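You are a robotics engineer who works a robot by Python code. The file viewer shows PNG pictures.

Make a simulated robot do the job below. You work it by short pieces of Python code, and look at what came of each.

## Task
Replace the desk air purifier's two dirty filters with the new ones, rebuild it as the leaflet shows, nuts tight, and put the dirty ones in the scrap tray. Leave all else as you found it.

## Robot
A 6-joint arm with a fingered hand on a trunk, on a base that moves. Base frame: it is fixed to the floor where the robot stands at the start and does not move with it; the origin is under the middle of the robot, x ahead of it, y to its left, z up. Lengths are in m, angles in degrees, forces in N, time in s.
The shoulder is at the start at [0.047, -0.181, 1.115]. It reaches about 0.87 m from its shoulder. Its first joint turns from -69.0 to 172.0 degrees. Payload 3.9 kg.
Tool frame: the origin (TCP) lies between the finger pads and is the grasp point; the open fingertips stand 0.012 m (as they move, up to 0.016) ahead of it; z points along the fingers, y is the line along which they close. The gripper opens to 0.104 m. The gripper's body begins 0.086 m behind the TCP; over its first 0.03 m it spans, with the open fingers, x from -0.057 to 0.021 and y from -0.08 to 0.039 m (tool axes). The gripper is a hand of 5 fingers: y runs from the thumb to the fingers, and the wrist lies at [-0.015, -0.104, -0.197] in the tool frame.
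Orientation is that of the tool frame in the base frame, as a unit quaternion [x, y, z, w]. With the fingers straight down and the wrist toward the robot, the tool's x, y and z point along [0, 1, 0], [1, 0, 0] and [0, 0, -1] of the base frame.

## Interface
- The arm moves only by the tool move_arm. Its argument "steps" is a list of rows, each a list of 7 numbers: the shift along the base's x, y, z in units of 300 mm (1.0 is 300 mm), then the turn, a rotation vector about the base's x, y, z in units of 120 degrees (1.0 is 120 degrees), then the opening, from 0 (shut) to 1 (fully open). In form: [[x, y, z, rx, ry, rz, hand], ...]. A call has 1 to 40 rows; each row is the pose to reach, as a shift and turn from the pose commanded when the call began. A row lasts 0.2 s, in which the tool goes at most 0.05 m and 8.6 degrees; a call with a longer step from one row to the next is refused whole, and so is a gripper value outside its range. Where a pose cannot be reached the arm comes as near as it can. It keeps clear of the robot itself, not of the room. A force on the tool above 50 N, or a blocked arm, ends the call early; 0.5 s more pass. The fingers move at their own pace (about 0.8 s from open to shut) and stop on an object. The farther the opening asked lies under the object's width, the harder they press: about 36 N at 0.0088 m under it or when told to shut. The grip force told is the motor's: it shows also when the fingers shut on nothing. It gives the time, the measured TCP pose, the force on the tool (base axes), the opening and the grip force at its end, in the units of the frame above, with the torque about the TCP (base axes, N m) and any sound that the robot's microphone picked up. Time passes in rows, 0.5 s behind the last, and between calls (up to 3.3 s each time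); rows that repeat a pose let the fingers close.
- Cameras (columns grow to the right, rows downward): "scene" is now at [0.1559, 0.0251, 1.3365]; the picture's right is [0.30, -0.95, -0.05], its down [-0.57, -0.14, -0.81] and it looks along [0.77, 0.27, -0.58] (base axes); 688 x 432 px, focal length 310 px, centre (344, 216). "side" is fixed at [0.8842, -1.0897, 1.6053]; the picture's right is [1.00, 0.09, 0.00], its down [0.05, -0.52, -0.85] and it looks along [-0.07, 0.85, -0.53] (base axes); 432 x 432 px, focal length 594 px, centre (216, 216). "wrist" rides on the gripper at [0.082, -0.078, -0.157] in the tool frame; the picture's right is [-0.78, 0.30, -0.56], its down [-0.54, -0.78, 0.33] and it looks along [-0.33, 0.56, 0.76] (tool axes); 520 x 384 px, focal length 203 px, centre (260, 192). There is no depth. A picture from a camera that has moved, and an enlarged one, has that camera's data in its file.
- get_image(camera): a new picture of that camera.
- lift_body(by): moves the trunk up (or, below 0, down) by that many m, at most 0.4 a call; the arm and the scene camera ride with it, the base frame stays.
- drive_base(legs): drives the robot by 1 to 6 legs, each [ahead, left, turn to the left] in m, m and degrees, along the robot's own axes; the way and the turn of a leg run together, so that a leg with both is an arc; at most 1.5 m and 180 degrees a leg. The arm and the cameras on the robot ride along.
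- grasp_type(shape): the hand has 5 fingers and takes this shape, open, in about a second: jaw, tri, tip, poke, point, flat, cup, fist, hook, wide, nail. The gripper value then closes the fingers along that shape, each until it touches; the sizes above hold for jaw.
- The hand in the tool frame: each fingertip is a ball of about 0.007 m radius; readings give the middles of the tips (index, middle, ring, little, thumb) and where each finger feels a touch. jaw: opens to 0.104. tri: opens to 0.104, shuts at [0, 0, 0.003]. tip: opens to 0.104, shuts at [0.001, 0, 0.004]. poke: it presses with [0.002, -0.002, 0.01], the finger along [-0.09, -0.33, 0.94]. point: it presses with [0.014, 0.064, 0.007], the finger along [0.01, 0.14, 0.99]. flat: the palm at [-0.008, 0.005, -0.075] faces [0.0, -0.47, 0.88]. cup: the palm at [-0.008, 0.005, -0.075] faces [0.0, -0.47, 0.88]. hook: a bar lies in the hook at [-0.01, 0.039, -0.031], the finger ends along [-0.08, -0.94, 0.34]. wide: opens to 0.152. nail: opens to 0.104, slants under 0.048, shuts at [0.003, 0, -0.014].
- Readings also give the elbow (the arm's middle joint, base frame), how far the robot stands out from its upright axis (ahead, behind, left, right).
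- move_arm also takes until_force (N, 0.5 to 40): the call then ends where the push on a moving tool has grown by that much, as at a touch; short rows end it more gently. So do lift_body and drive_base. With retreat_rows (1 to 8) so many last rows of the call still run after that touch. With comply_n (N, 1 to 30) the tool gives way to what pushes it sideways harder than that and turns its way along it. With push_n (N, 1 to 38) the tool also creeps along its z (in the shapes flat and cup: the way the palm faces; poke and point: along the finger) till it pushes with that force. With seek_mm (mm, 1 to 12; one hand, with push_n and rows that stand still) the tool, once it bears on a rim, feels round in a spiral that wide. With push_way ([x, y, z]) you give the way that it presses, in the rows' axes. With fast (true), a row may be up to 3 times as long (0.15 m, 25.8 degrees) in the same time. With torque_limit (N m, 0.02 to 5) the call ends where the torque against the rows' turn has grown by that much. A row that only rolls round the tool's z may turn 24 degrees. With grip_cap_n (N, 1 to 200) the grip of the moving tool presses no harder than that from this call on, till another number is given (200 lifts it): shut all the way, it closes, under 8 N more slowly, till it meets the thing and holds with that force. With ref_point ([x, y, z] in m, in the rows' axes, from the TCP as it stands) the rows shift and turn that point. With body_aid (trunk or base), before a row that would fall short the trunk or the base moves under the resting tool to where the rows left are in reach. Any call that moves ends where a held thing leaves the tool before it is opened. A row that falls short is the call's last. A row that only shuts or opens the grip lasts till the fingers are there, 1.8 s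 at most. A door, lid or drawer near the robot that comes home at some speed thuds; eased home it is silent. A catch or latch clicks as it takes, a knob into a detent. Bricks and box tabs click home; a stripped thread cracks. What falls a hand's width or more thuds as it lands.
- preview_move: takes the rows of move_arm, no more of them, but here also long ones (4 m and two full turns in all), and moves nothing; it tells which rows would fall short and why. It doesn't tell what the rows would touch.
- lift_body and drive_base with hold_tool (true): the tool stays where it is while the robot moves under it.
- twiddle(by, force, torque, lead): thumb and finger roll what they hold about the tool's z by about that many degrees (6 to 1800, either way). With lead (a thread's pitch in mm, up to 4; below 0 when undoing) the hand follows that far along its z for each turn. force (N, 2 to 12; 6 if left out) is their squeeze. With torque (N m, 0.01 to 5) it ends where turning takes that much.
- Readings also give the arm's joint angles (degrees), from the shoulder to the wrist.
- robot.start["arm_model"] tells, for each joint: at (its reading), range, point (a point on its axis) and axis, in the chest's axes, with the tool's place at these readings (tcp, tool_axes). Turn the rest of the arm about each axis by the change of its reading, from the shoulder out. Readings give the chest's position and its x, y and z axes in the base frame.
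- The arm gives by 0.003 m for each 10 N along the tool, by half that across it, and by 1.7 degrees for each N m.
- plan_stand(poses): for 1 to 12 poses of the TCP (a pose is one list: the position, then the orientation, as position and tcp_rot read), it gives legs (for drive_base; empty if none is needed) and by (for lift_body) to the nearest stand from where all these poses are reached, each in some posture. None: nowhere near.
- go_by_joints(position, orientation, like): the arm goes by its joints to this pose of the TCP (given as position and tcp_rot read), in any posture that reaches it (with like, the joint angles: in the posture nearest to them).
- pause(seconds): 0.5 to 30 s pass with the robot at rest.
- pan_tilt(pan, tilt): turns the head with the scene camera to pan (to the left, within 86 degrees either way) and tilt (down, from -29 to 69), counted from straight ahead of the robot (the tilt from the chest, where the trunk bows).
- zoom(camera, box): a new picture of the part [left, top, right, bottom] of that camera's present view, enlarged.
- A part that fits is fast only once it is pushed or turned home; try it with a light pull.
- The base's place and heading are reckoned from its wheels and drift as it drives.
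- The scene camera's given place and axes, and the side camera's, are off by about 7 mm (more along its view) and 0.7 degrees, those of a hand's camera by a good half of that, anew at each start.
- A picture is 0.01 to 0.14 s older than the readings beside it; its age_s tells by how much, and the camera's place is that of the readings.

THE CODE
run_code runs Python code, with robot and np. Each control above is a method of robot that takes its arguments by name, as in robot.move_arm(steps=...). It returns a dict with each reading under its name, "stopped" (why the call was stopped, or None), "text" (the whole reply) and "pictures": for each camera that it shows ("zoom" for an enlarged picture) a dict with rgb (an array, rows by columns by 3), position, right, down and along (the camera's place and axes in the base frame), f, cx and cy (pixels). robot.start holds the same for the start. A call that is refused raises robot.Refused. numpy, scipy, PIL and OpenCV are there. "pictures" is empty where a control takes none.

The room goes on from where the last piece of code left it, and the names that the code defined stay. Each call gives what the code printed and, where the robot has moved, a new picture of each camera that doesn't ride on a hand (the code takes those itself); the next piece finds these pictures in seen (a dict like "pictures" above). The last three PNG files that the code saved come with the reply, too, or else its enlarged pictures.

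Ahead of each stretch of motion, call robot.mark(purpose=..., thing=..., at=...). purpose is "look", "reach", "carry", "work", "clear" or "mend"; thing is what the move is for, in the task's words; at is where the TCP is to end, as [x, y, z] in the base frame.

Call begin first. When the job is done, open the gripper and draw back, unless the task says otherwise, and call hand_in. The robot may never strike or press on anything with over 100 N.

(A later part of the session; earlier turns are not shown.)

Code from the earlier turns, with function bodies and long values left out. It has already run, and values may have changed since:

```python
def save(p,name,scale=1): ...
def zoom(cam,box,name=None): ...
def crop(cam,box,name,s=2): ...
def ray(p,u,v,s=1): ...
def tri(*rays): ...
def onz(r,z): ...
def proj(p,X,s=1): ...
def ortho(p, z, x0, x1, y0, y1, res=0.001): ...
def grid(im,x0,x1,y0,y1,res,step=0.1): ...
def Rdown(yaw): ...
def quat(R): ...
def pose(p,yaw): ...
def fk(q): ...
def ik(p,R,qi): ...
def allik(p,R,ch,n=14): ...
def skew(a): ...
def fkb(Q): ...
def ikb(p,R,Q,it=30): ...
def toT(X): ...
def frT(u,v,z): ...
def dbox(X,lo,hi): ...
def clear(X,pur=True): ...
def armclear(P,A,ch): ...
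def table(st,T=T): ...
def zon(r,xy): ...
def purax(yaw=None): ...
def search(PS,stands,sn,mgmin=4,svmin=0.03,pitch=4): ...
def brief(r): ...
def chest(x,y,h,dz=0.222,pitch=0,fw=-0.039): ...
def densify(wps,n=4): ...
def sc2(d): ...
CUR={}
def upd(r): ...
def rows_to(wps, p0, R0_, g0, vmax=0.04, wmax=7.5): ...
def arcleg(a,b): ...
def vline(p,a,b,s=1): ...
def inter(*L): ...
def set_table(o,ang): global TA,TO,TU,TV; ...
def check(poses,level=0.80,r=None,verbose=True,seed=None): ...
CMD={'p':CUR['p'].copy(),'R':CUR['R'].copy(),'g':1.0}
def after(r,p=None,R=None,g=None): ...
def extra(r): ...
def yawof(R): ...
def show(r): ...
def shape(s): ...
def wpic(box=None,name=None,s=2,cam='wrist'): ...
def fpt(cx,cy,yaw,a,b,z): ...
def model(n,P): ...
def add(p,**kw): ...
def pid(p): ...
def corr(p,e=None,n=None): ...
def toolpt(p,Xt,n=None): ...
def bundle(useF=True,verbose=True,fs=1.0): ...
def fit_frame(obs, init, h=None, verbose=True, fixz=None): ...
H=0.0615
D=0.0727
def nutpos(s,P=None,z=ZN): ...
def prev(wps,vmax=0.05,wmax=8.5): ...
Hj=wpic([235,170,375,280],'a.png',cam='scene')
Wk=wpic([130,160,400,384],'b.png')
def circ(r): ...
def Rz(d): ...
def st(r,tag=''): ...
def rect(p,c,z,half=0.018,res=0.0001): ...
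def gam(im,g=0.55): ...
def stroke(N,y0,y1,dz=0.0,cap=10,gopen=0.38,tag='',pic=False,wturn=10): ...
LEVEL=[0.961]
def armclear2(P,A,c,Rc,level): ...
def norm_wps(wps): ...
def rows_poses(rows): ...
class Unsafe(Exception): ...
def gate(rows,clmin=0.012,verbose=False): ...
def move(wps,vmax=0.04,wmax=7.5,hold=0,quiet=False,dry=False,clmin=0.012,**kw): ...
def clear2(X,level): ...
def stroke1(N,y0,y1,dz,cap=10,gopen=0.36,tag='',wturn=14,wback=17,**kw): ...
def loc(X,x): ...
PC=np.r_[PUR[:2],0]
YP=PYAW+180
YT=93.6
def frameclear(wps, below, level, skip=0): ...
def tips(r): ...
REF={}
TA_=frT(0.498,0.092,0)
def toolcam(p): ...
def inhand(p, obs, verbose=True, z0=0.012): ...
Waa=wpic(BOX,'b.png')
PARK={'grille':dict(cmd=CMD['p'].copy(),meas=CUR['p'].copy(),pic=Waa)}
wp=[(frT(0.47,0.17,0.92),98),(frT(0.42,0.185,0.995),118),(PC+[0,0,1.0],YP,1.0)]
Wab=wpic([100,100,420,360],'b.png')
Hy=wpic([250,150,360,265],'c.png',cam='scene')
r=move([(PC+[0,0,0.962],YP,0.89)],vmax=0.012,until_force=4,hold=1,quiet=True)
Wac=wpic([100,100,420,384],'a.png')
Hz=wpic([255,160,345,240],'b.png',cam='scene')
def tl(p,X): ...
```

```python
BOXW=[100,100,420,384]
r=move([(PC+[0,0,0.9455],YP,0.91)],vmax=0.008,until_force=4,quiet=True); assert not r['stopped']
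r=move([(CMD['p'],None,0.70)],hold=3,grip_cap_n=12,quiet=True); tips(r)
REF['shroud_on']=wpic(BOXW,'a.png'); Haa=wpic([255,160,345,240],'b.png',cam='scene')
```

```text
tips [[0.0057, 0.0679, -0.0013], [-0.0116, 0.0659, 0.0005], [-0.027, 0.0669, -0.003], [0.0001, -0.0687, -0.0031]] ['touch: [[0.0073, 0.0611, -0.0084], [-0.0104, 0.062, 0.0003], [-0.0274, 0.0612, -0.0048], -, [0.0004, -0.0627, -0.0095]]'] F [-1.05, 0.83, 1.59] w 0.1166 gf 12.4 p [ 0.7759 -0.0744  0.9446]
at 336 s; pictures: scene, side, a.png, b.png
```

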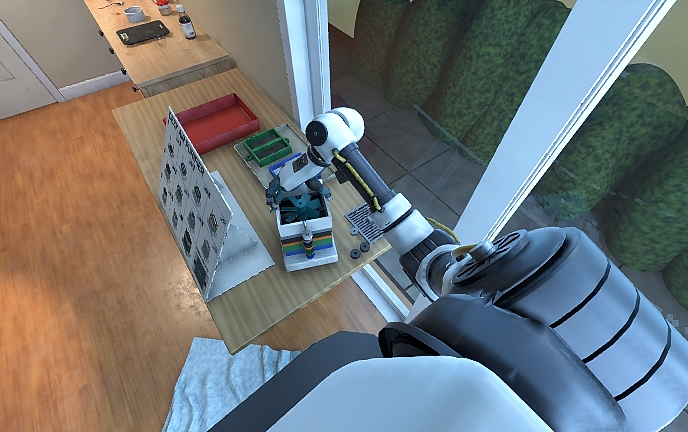

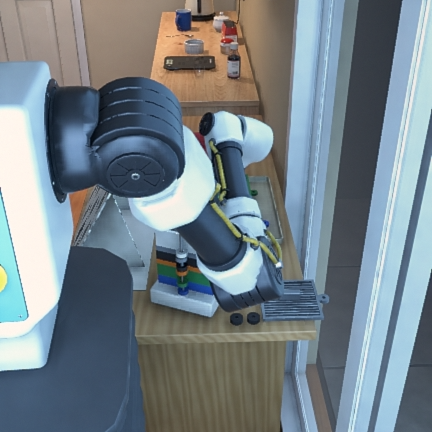

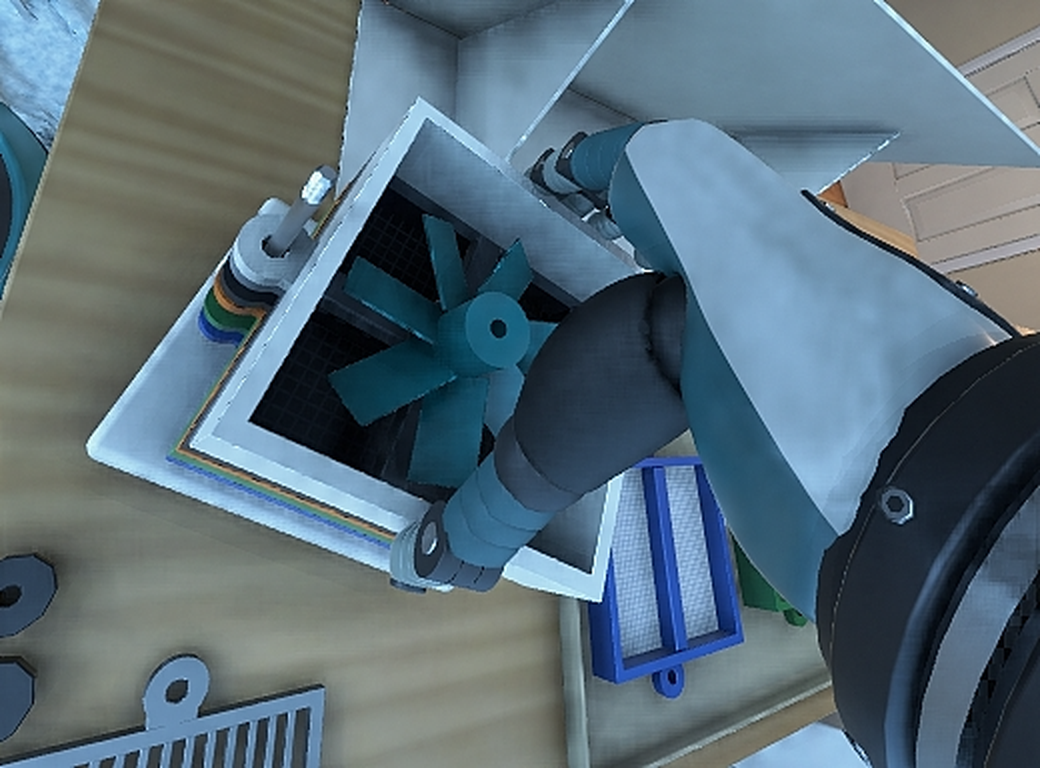

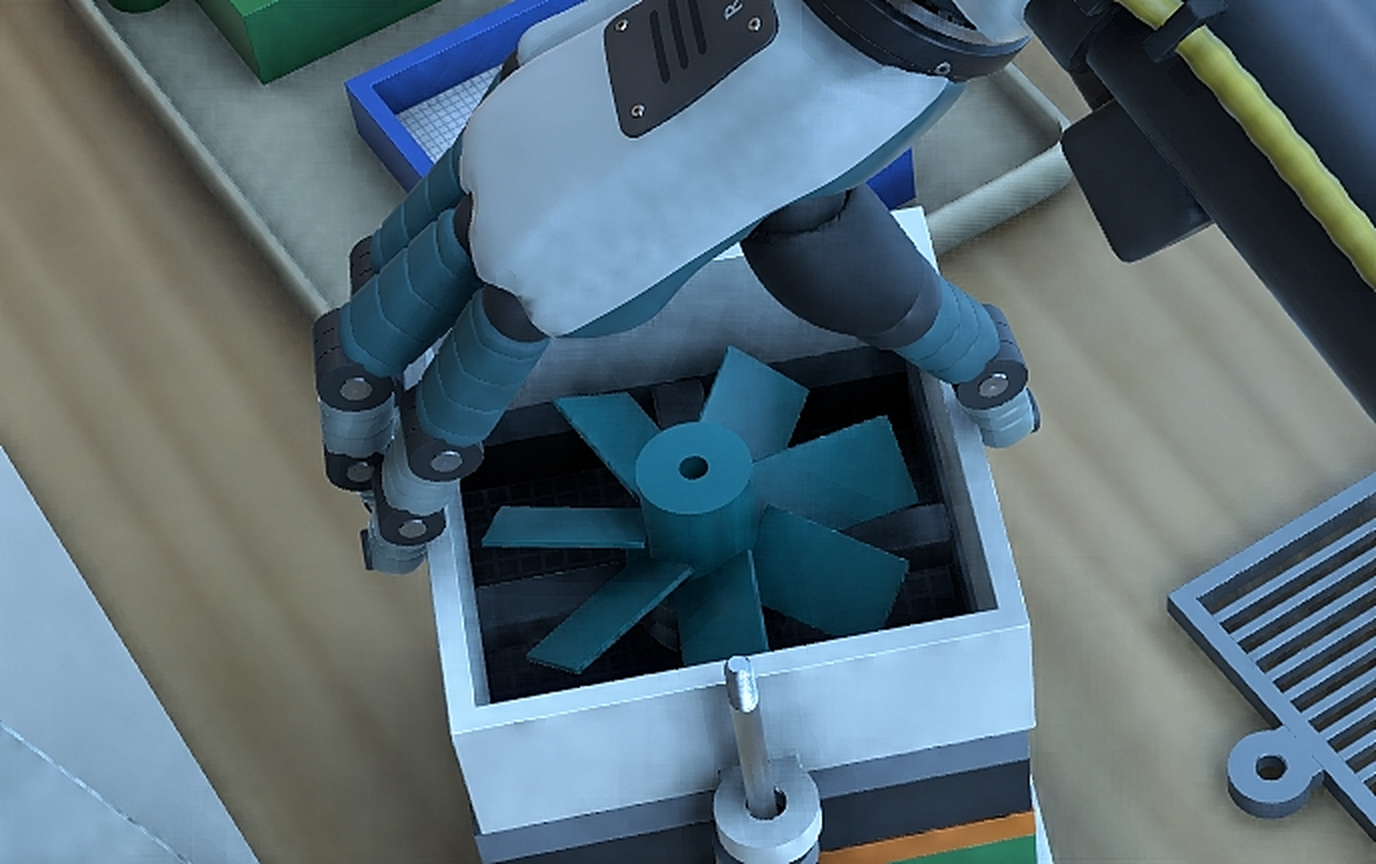

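```python
robot.mark(purpose='carry',thing='shroud',at=(TA_+[0,0,0.822]).tolist())
r=move([(PC+[0,0,0.960],YP)],vmax=0.005,until_force=7,hold=2,quiet=True); tips(r)
a=wpic(BOXW,'a.png')
if not r['stopped'] and r['gripper_width']>0.112 and r['mean force'][2]<-0.3:
    r=move([(PC+[0,0,1.018],YP)],vmax=0.008,until_force=6,hold=2,quiet=True); tips(r)
REF['shroud_up']=wpic(BOXW,'b.png'); REF['shroud_uph']=wpic([250,150,360,265],'c.png',cam='scene')
```

```text
tips [[0.006, 0.0668, -0.0014], [-0.0116, 0.0659, 0.0005], [-0.027, 0.0669, -0.003], [0.0001, -0.0687, -0.0031]] ['touch: [[0.007, 0.0615, -0.0064], [-0.0112, 0.061, -0.0002], [-0.027, 0.0617, -0.0045], -, [0.0002, -0.0634, -0.0082]]'] F [-2.56, 0.6, -1.52] w 0.1158 gf 12.2 p [ 0.7763 -0.0744  0.9589]
   tips [[0.0052, 0.0655, -0.0016], [-0.011, 0.0646, 0.0005], [-0.027, 0.0669, -0.003], [0.0014, -0.0693, -0.0038]] ['touch: [[0.0068, 0.0607, -0.0069], [-0.0107, 0.0599, 0.0011], [-0.0265, 0.0603, -0.0053], -, [0.0009, -0.0636, -0.0088]]'] F [0.09, -0.24, -0.89] w 0.1184 gf 11.9 p [ 0.7782 -0.0746  1.0161]
at 341 s; pictures: scene, side, a.png, b.png, c.png
```

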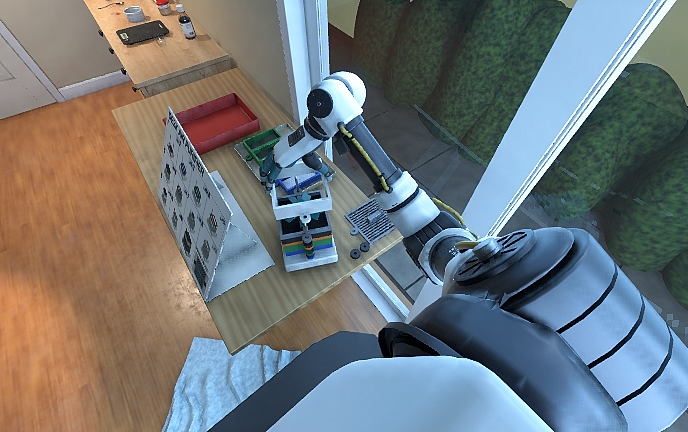

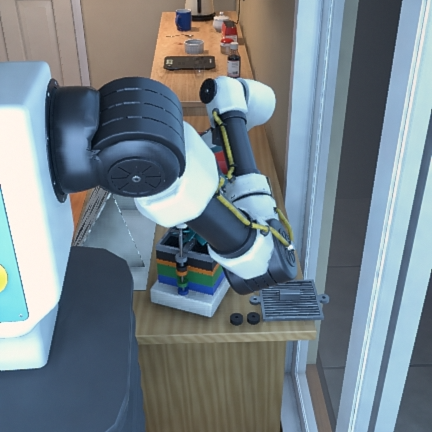

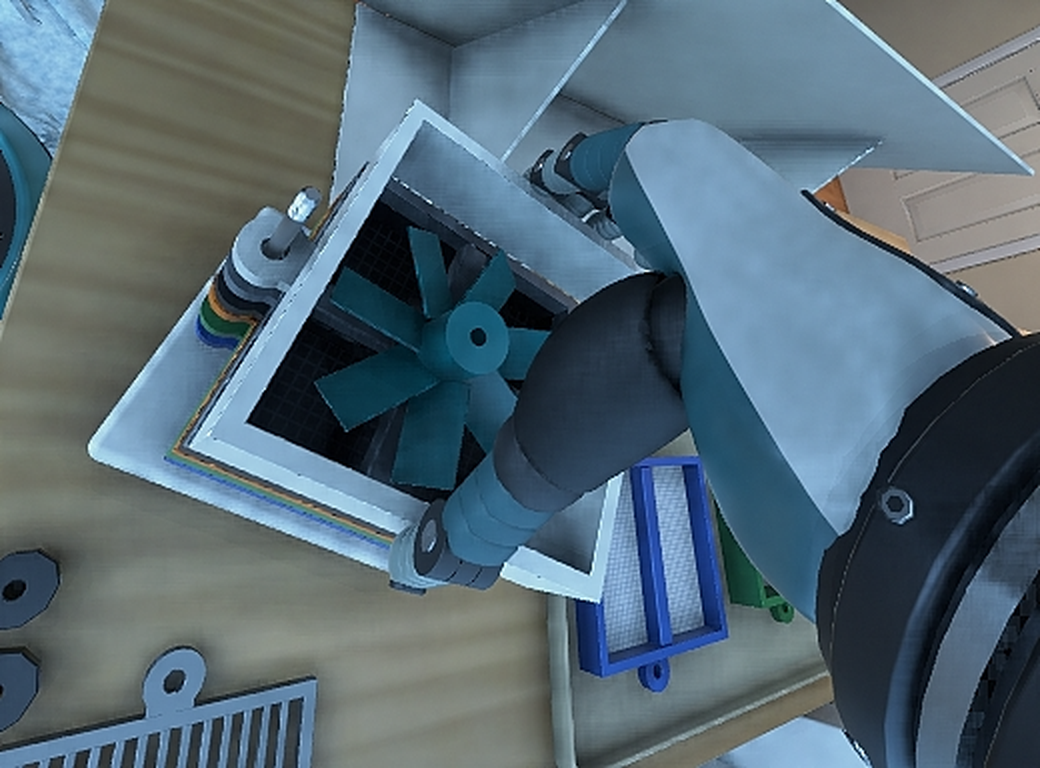

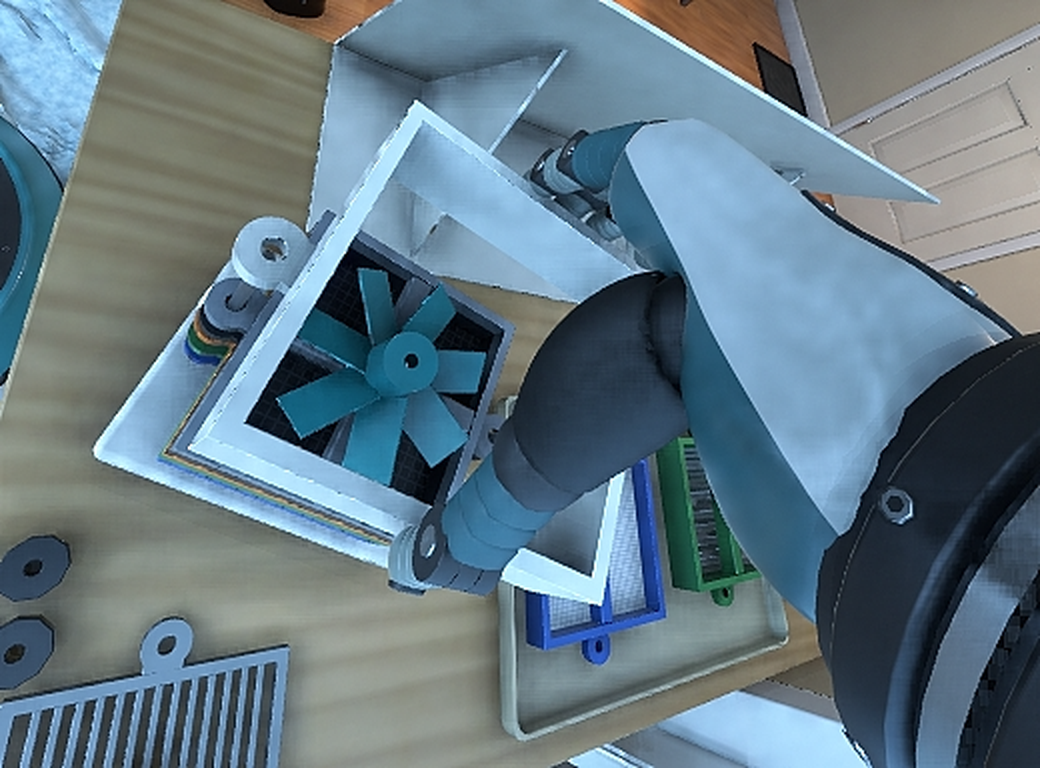

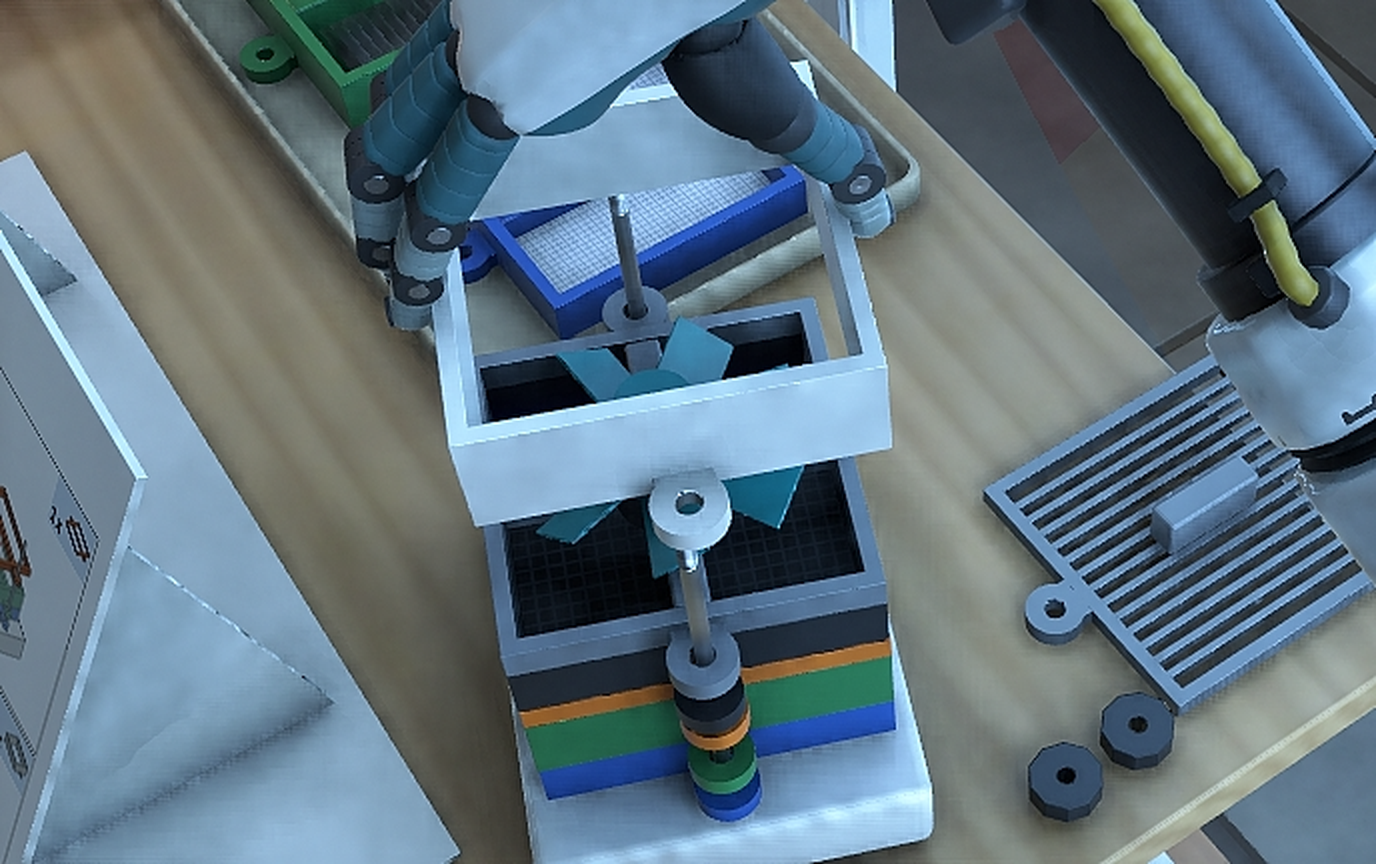

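```python
xs=inhand(REF['shroud_up'],{(H,H,0):(415,101),(H,-H,0):(209,451),(-H,-H,0):(603,605),(D,0,0.033):(274,249)},z0=-0.007)
xg=inhand(Waa,{(H,H,0):(335,64),(H,-H,0):(51,510),(-H,-H,0):(561,728),(D,0,0):(176,213)})
gA=PARK['grille']['cmd']+Rdown(YT)@xg[:3]; gyaw=YT-np.degrees(xg[5]); print(gA,toT(gA),gyaw)
yw=gyaw+np.degrees(xs[5]); pA=gA-Rdown(yw)@np.r_[xs[:2],0]; pA[2]=0
zc=0.7888+0.041+xs[2]; print(pA,yw,zc)
wp=[(frT(0.39,0.18,1.02),125),(frT(0.465,0.21,1.012),97),(frT(0.495,0.195,0.93),YT),(pA+[0,0.02,0.865],yw),(pA+[0,0,zc+0.012],yw)]
LEVEL[0]=0.951; fc=frameclear(wp,0.035,0.951); print(fc); assert fc>0.005
r=move(wp,vmax=0.028,quiet=True,clmin=0.018); assert not r['stopped']; tips(r)
Wad=wpic(BOXW,'a.png'); Hab=wpic([330,170,420,250],'b.png',cam='scene')
```

```text
in hand mm [ 0.8 -3.  -8.4] deg [-0.7  0.4 -1.1] res [ 1.6 -2.5  0.2 -1.2 -0.5 -0.1 -1.3  4.1]
in hand mm [ 0.1 -1.3 11.1] deg [0.3 0.9 0.3] res [-0.8 -1.3  1.2 -0.8 -0.3  1.1 -0.6  1. ]
[ 0.9748 -0.1241  0.7889] [0.498  0.0888 0.7889] 93.25945214404928
[ 0.9754 -0.1211  0.    ] 92.15710693906792 0.8213793022992311
0.007131032781153884
   tips [[0.0052, 0.0655, -0.0016], [-0.011, 0.0646, 0.0005], [-0.0264, 0.0648, -0.0027], [0.0016, -0.0694, -0.0033]] ['touch: [[0.0073, 0.0602, -0.0072], [-0.01, 0.0606, 0.0012], [-0.0263, 0.06, -0.0049], -, [0.0006, -0.0634, -0.0087]]'] F [0.5, -0.9, -2.5] w 0.1186 gf 12.1 p [ 0.9761 -0.1203  0.8305]
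at 345 s; pictures: scene, side, a.png, b.png
```

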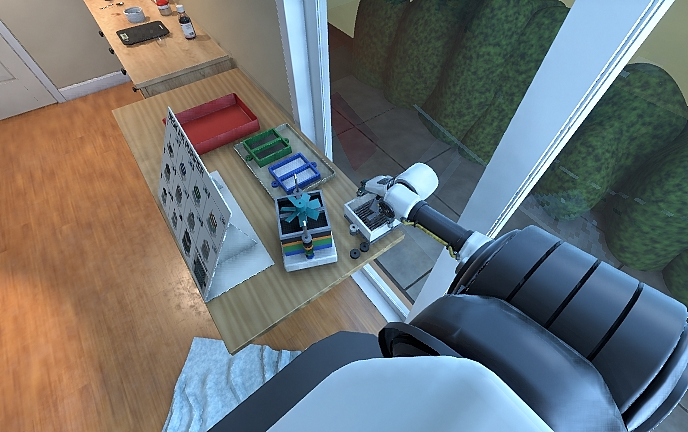

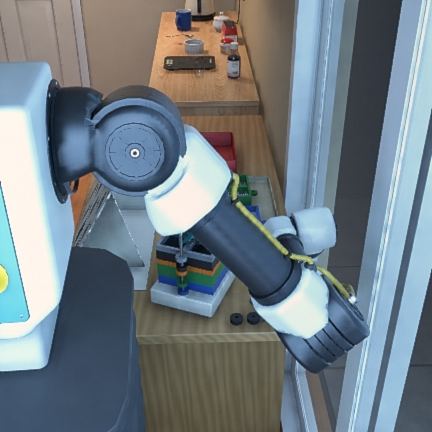

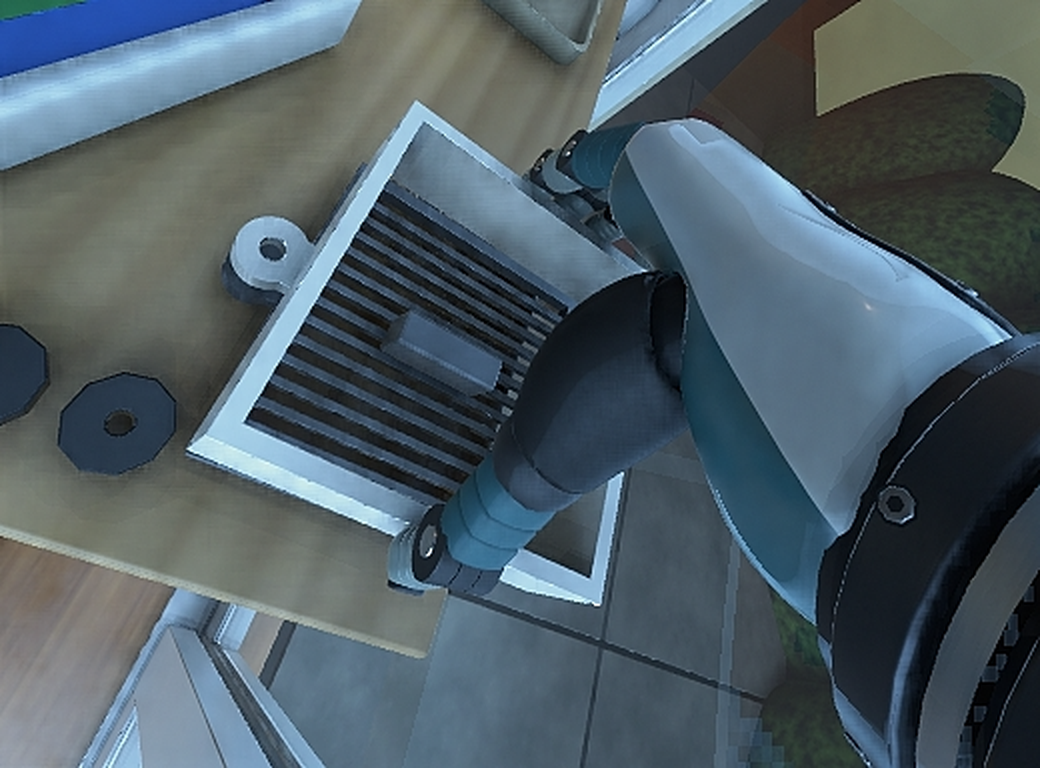

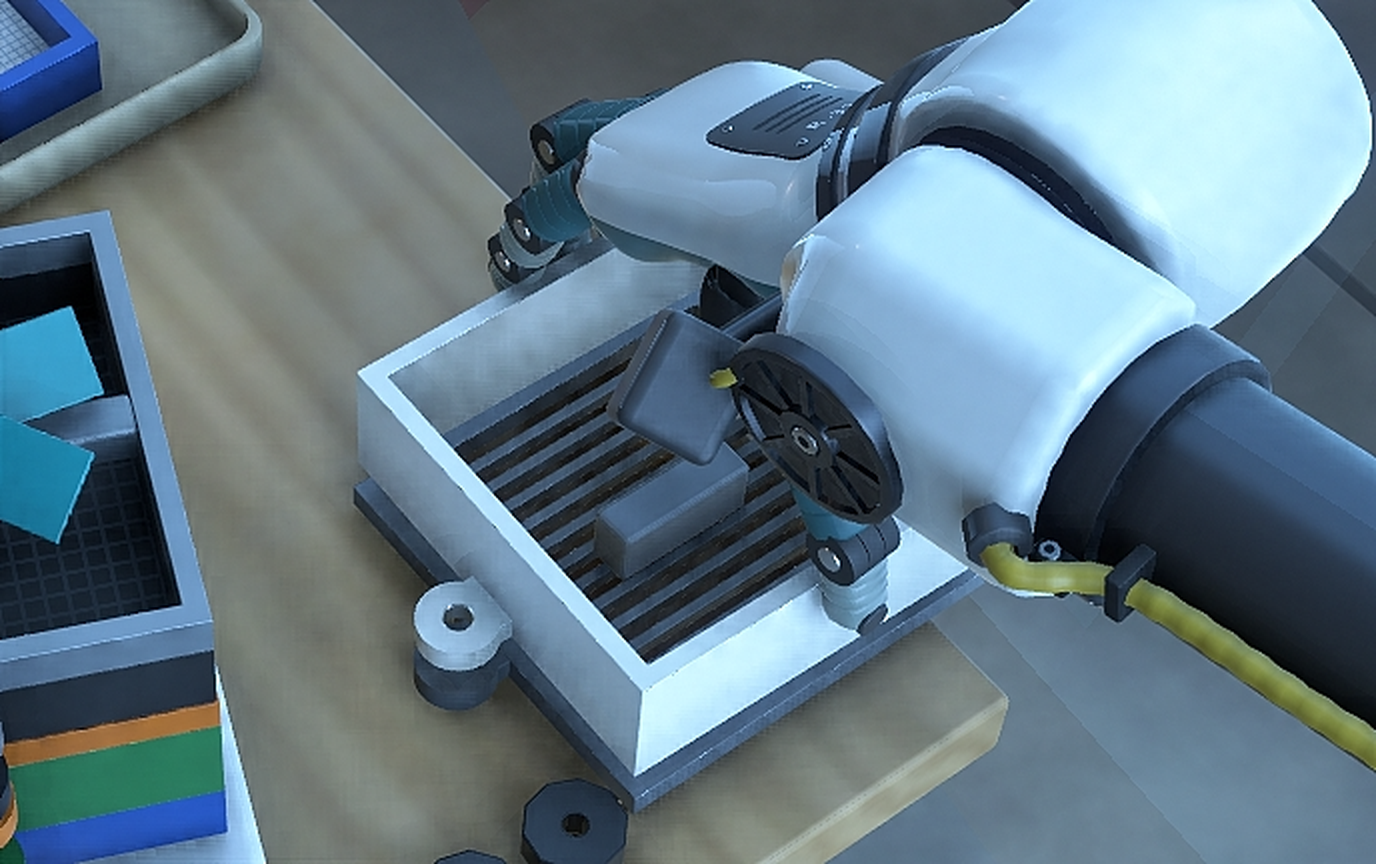

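```python
r=move([(pA+[0,0,zc-0.006],yw)],vmax=0.002,until_force=2.5,quiet=True); tips(r)
PARK['shroud']=dict(cmd=CMD['p'].copy(),yaw=yw,meas=CUR['p'].copy(),pic=wpic(BOXW))
Hac=wpic([262,175,342,245],'a.png',cam='scene')
print('blade top',tri(ray(corr(Wac),499,248,2),ray(corr(Hz),731,345,2)),tri(ray(corr(Wac),455,485,2),ray(corr(Hz),886,415,2)),tri(ray(corr(Wac),533,428,2),ray(corr(Hz),807,390,2)))
robot.mark(purpose='clear',thing='shroud',at=(pA+[0,0,0.86]).tolist())
r=move([(CMD['p'],None,0.93),(CMD['p']+[0,0,0.03],None,0.93)],vmax=0.03,quiet=True)
robot.mark(purpose='reach',thing='motor mount with fan',at=(PC+[0,0,0.9055]).tolist())
wp=[(frT(0.475,0.17,0.92),98),(frT(0.42,0.185,0.992),120),(PC+[0,0,0.992],YP,0.92),(PC+[0,0,0.935],YP,0.92)]
r=move(wp,vmax=0.035,wmax=8.4,quiet=True,clmin=0.018); assert not r['stopped']
Wae=wpic(BOXW,'b.png'); Had=wpic([255,165,345,245],'c.png',cam='scene')
```

```text
STOPPED stopped in row 8: the force on the tool changed by as much as was asked; the commanded pose now lies on the row's line, as far along as the tool got
   tips [[0.0052, 0.0655, -0.0016], [-0.011, 0.0646, 0.0005], [-0.0264, 0.0648, -0.0027], [0.001, -0.0687, -0.0039]] ['touch: [[0.0057, 0.0604, -0.0069], [-0.0112, 0.0599, 0.0014], [-0.0268, 0.0599, -0.0057], -, [0.0014, -0.0638, -0.0094]]'] F [0.1, -0.1, 0.7] w 0.1186 gf 12.5 p [ 0.9756 -0.1191  0.8202]
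blade top (array([ 0.7765, -0.1106,  1.0241]), [0.002, 0.002]) (array([ 0.8248, -0.074 ,  0.9349]), [0.0011, 0.0011]) (array([ 0.8072, -0.0652,  0.9565]), [0.0081, 0.0081])
at 353 s; pictures: scene, side, a.png, b.png, c.png
```

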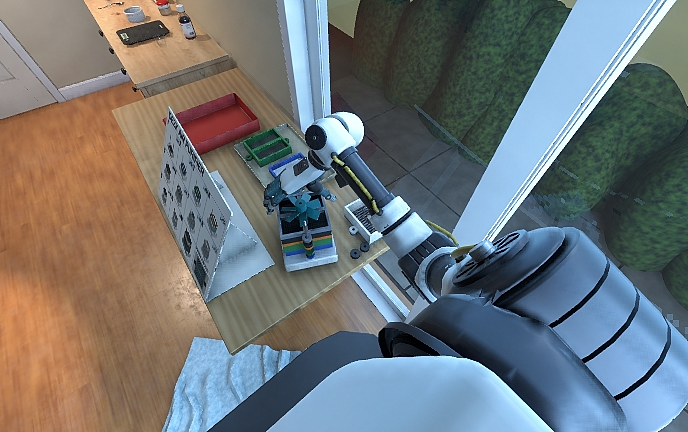

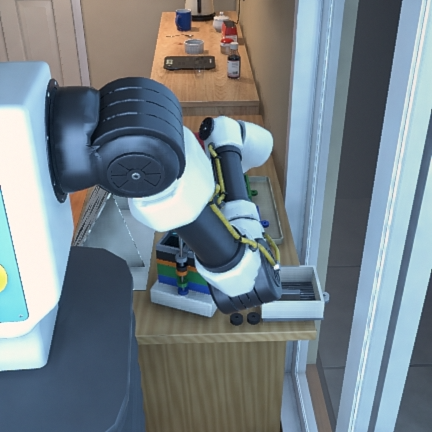

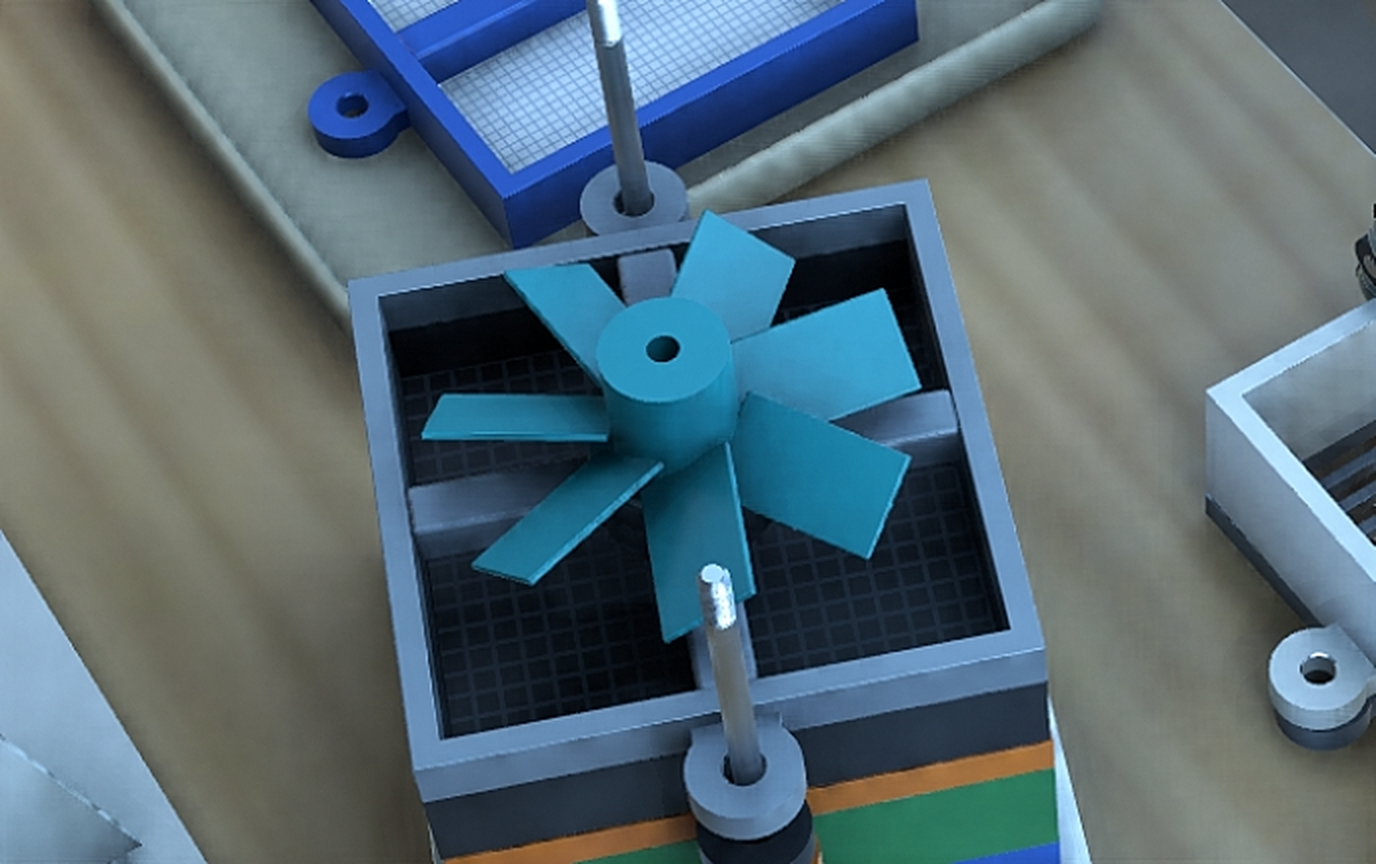

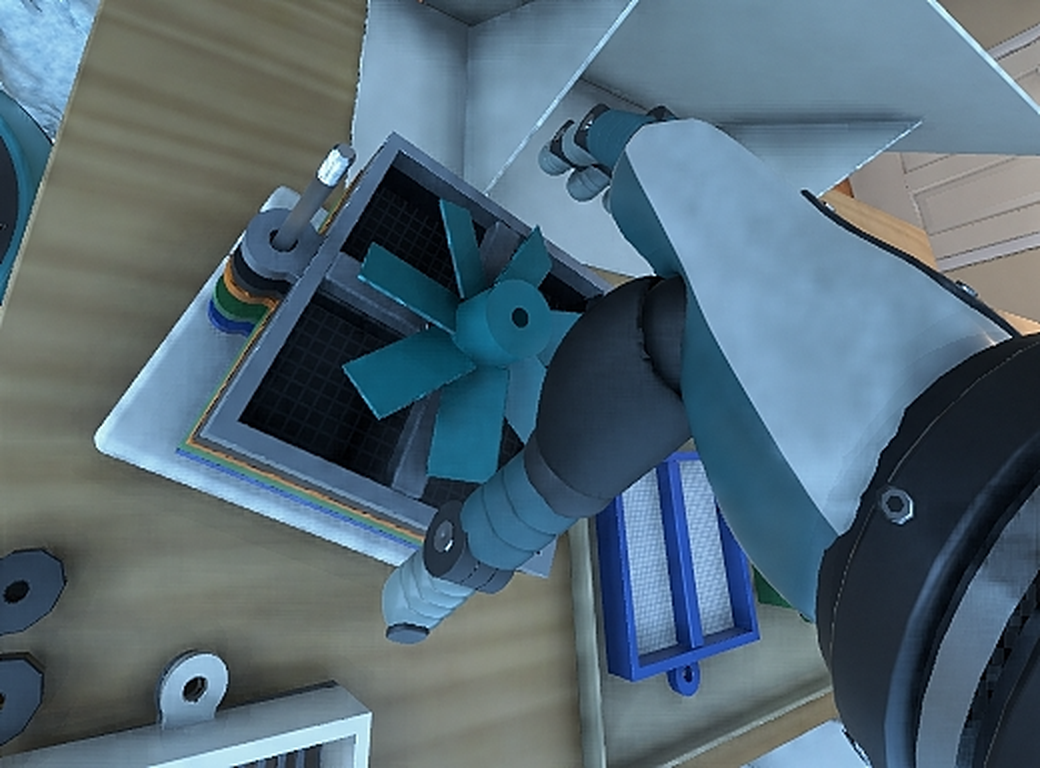

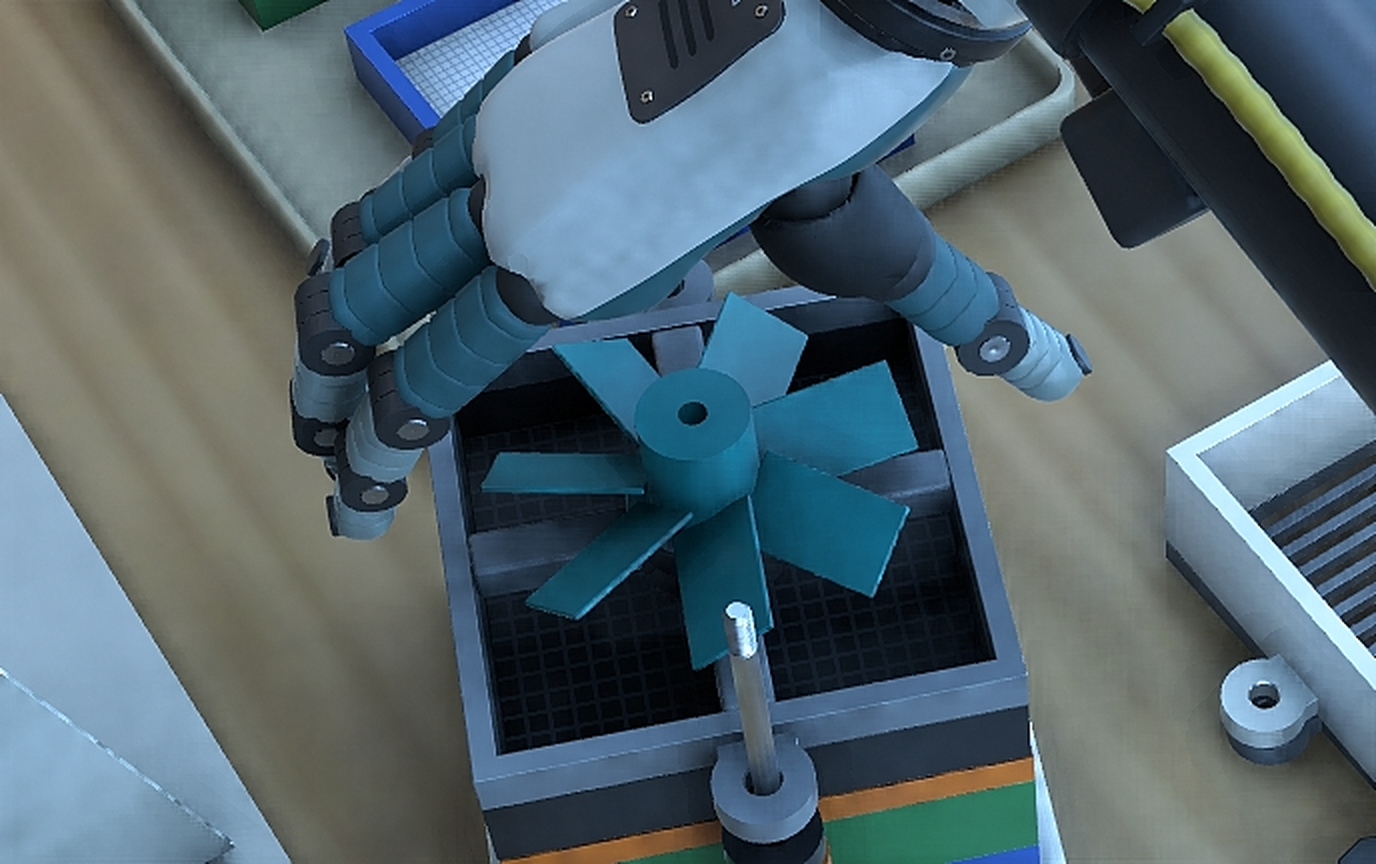

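```python
import inspect
a=wpic(None,'a.png',2,'scene'); b=wpic(BOXW,'b.png',2); c=wpic(None,'c.png',2,'side')
```

```text
at 353 s; pictures: a.png, b.png, c.png
```

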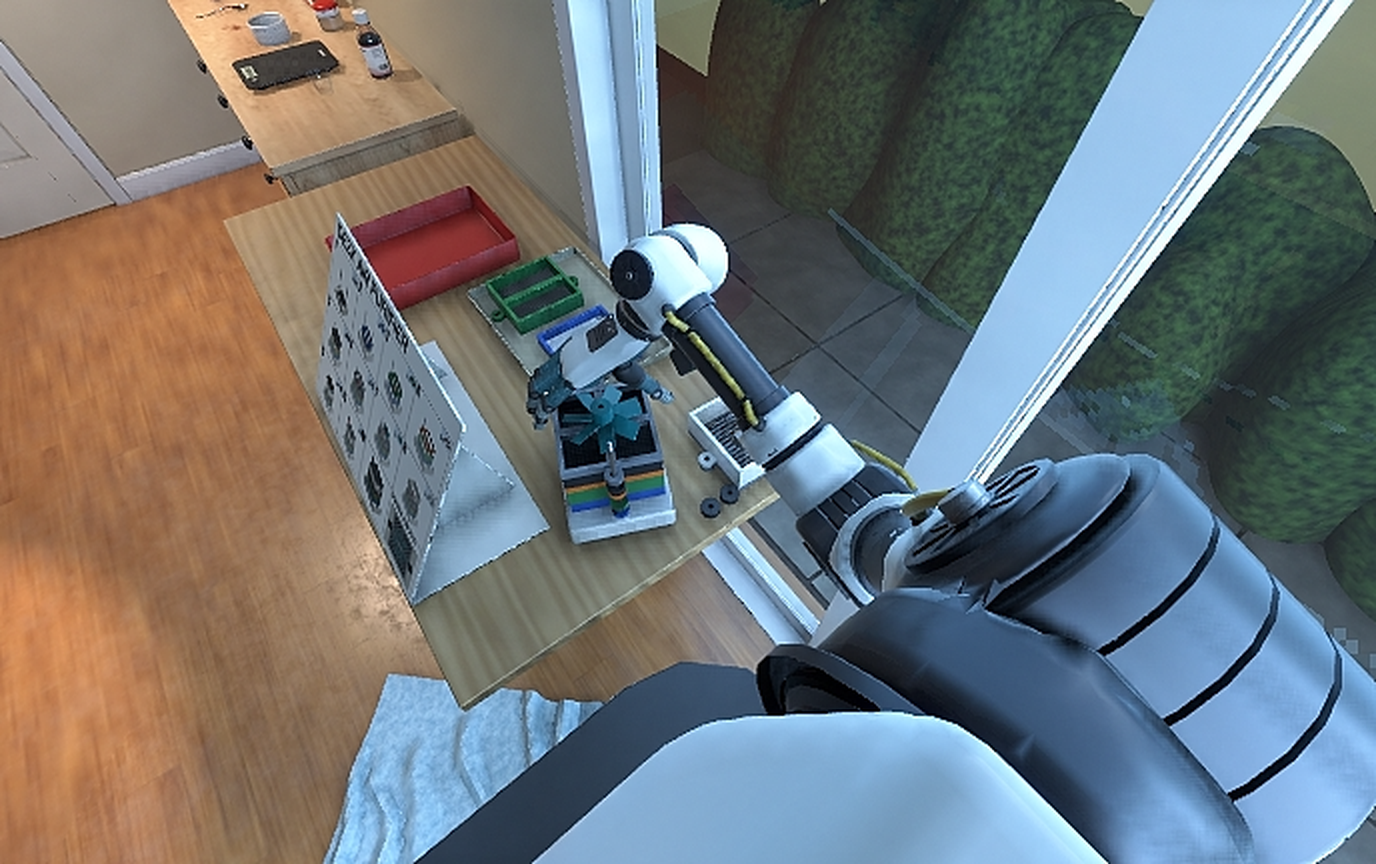

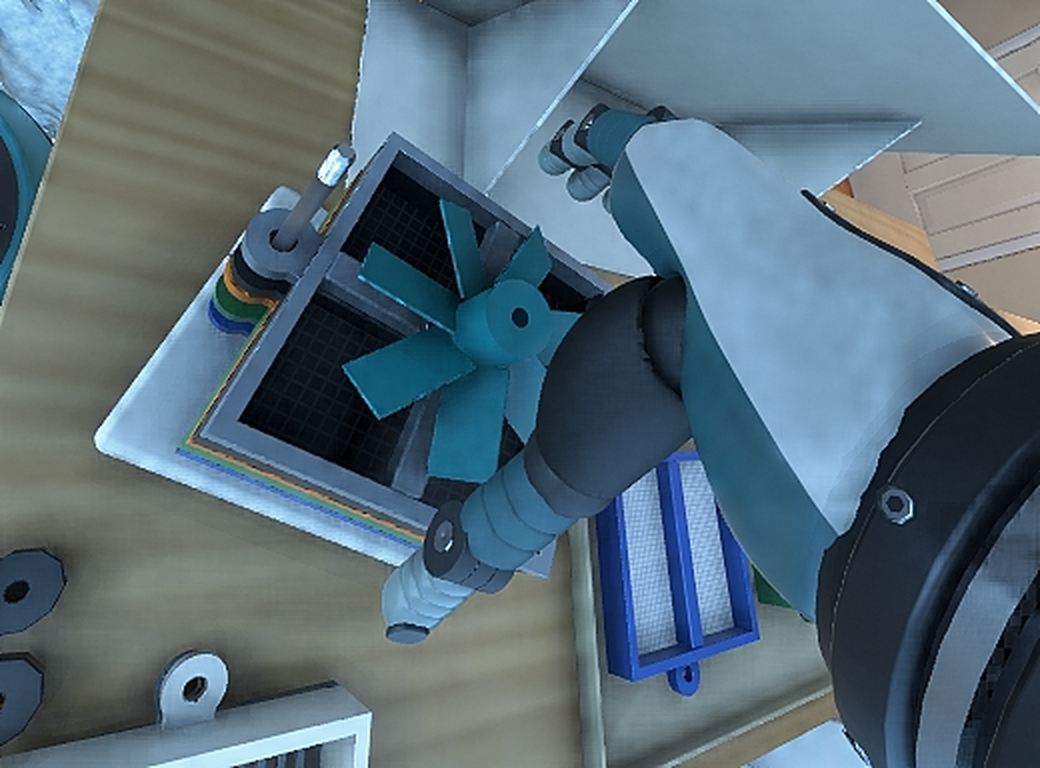

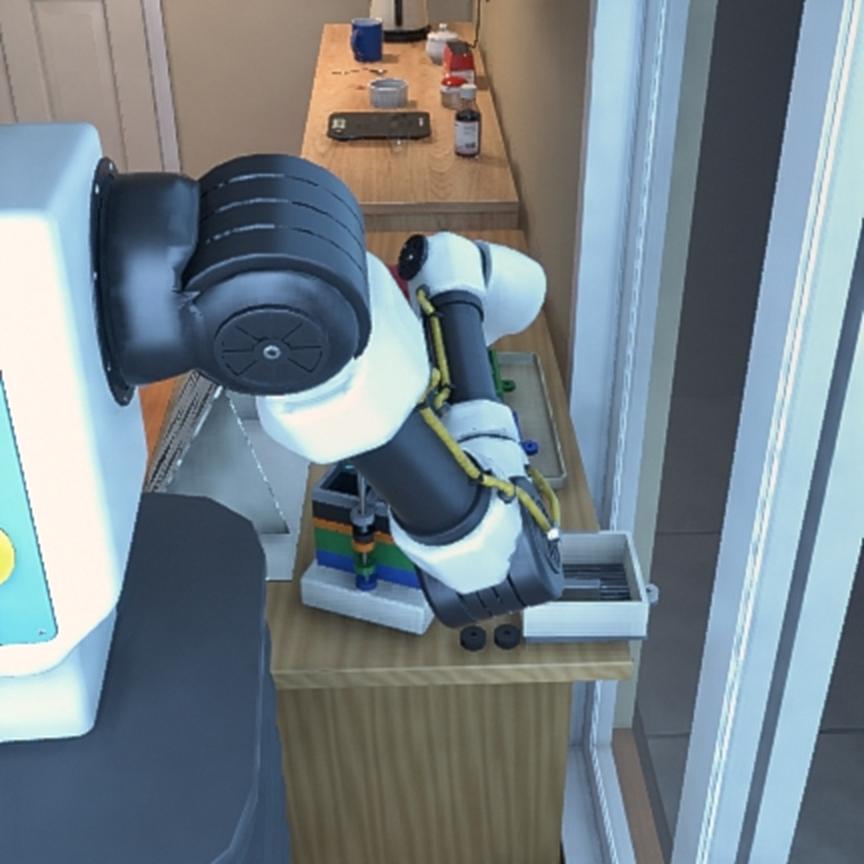

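```python
r=move([(PC+[0,0,0.9055],YP,0.92)],vmax=0.012,until_force=4); tips(r)
if not r['stopped']:
    r=move([(PC+[0,0,0.9055],YP,0.70)],hold=3,grip_cap_n=12); tips(r)
REF['mount_on']=wpic(BOXW,'a.png',2); b=wpic([255,160,345,245],'b.png',2,'scene')
```

```text
t 355.3 p [ 0.7783 -0.076   0.905 ] yaw 160.2 z-axis [ 0.001 -0.002 -1.   ] F [0.5, 0.3, 0.0] T [0.01, 0.01, 0.04] w 0.139 gf 0.0 q [16.2, 22.4, 0.0, 93.6, 54.6, -90.0, -56.2]
    fingertips: [[0.0056, 0.0767, -0.0095], [-0.0111, 0.077, -0.0079], [-0.0265, 0.0779, -0.012], [-0.044, 0.0722, -0.0336], [0.0003, -0.0774, -0.009]]
    joints allow a turn about the tool's z of: [130.0, -40.0]
   tips [[0.0056, 0.0767, -0.0095], [-0.0111, 0.077, -0.0079], [-0.0265, 0.0779, -0.012], [0.0003, -0.0774, -0.009]] [] F [0.5, 0.3, 0.0] w 0.139 gf 0.0 p [ 0.7783 -0.076   0.905 ]
t 356.8 p [ 0.7777 -0.0758  0.9094] yaw 160.2 z-axis [ 0.     0.003 -1.   ] F [-3.6, 2.0, 4.1] T [0.06, -0.12, 0.09] w 0.118 gf 12.5 q [16.4, 22.5, 0.0, 93.8, 54.9, -90.0, -56.2]
    mean force: [-2.67, 1.12, 3.3]
    fingertips: [[0.0054, 0.0667, -0.0012], [-0.0109, 0.0662, 0.0001], [-0.027, 0.0666, -0.0032], [-0.0434, 0.0568, -0.0192], [0.0003, -0.069, -0.0033]]
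    touch: [[0.0061, 0.0613, -0.006], [-0.0111, 0.0613, -0.0001], [-0.0277, 0.0606, -0.0042], -, [-0.0004, -0.0643, -0.0061]]
    joints allow a turn about the tool's z of: [130.0, -40.0]
   tips [[0.0054, 0.0667, -0.0012], [-0.0109, 0.0662, 0.0001], [-0.027, 0.0666, -0.0032], [0.0003, -0.069, -0.0033]] ['touch: [[0.0061, 0.0613, -0.006], [-0.0111, 0.0613, -0.0001], [-0.0277, 0.0606, -0.0042], -, [-0.0004, -0.0643, -0.0061]]'] F [-2.67, 1.12, 3.3] w 0.118 gf 12.5 p [ 0.7777 -0.0758  0.9094]
at 357 s; pictures: scene, side, a.png, b.png
```

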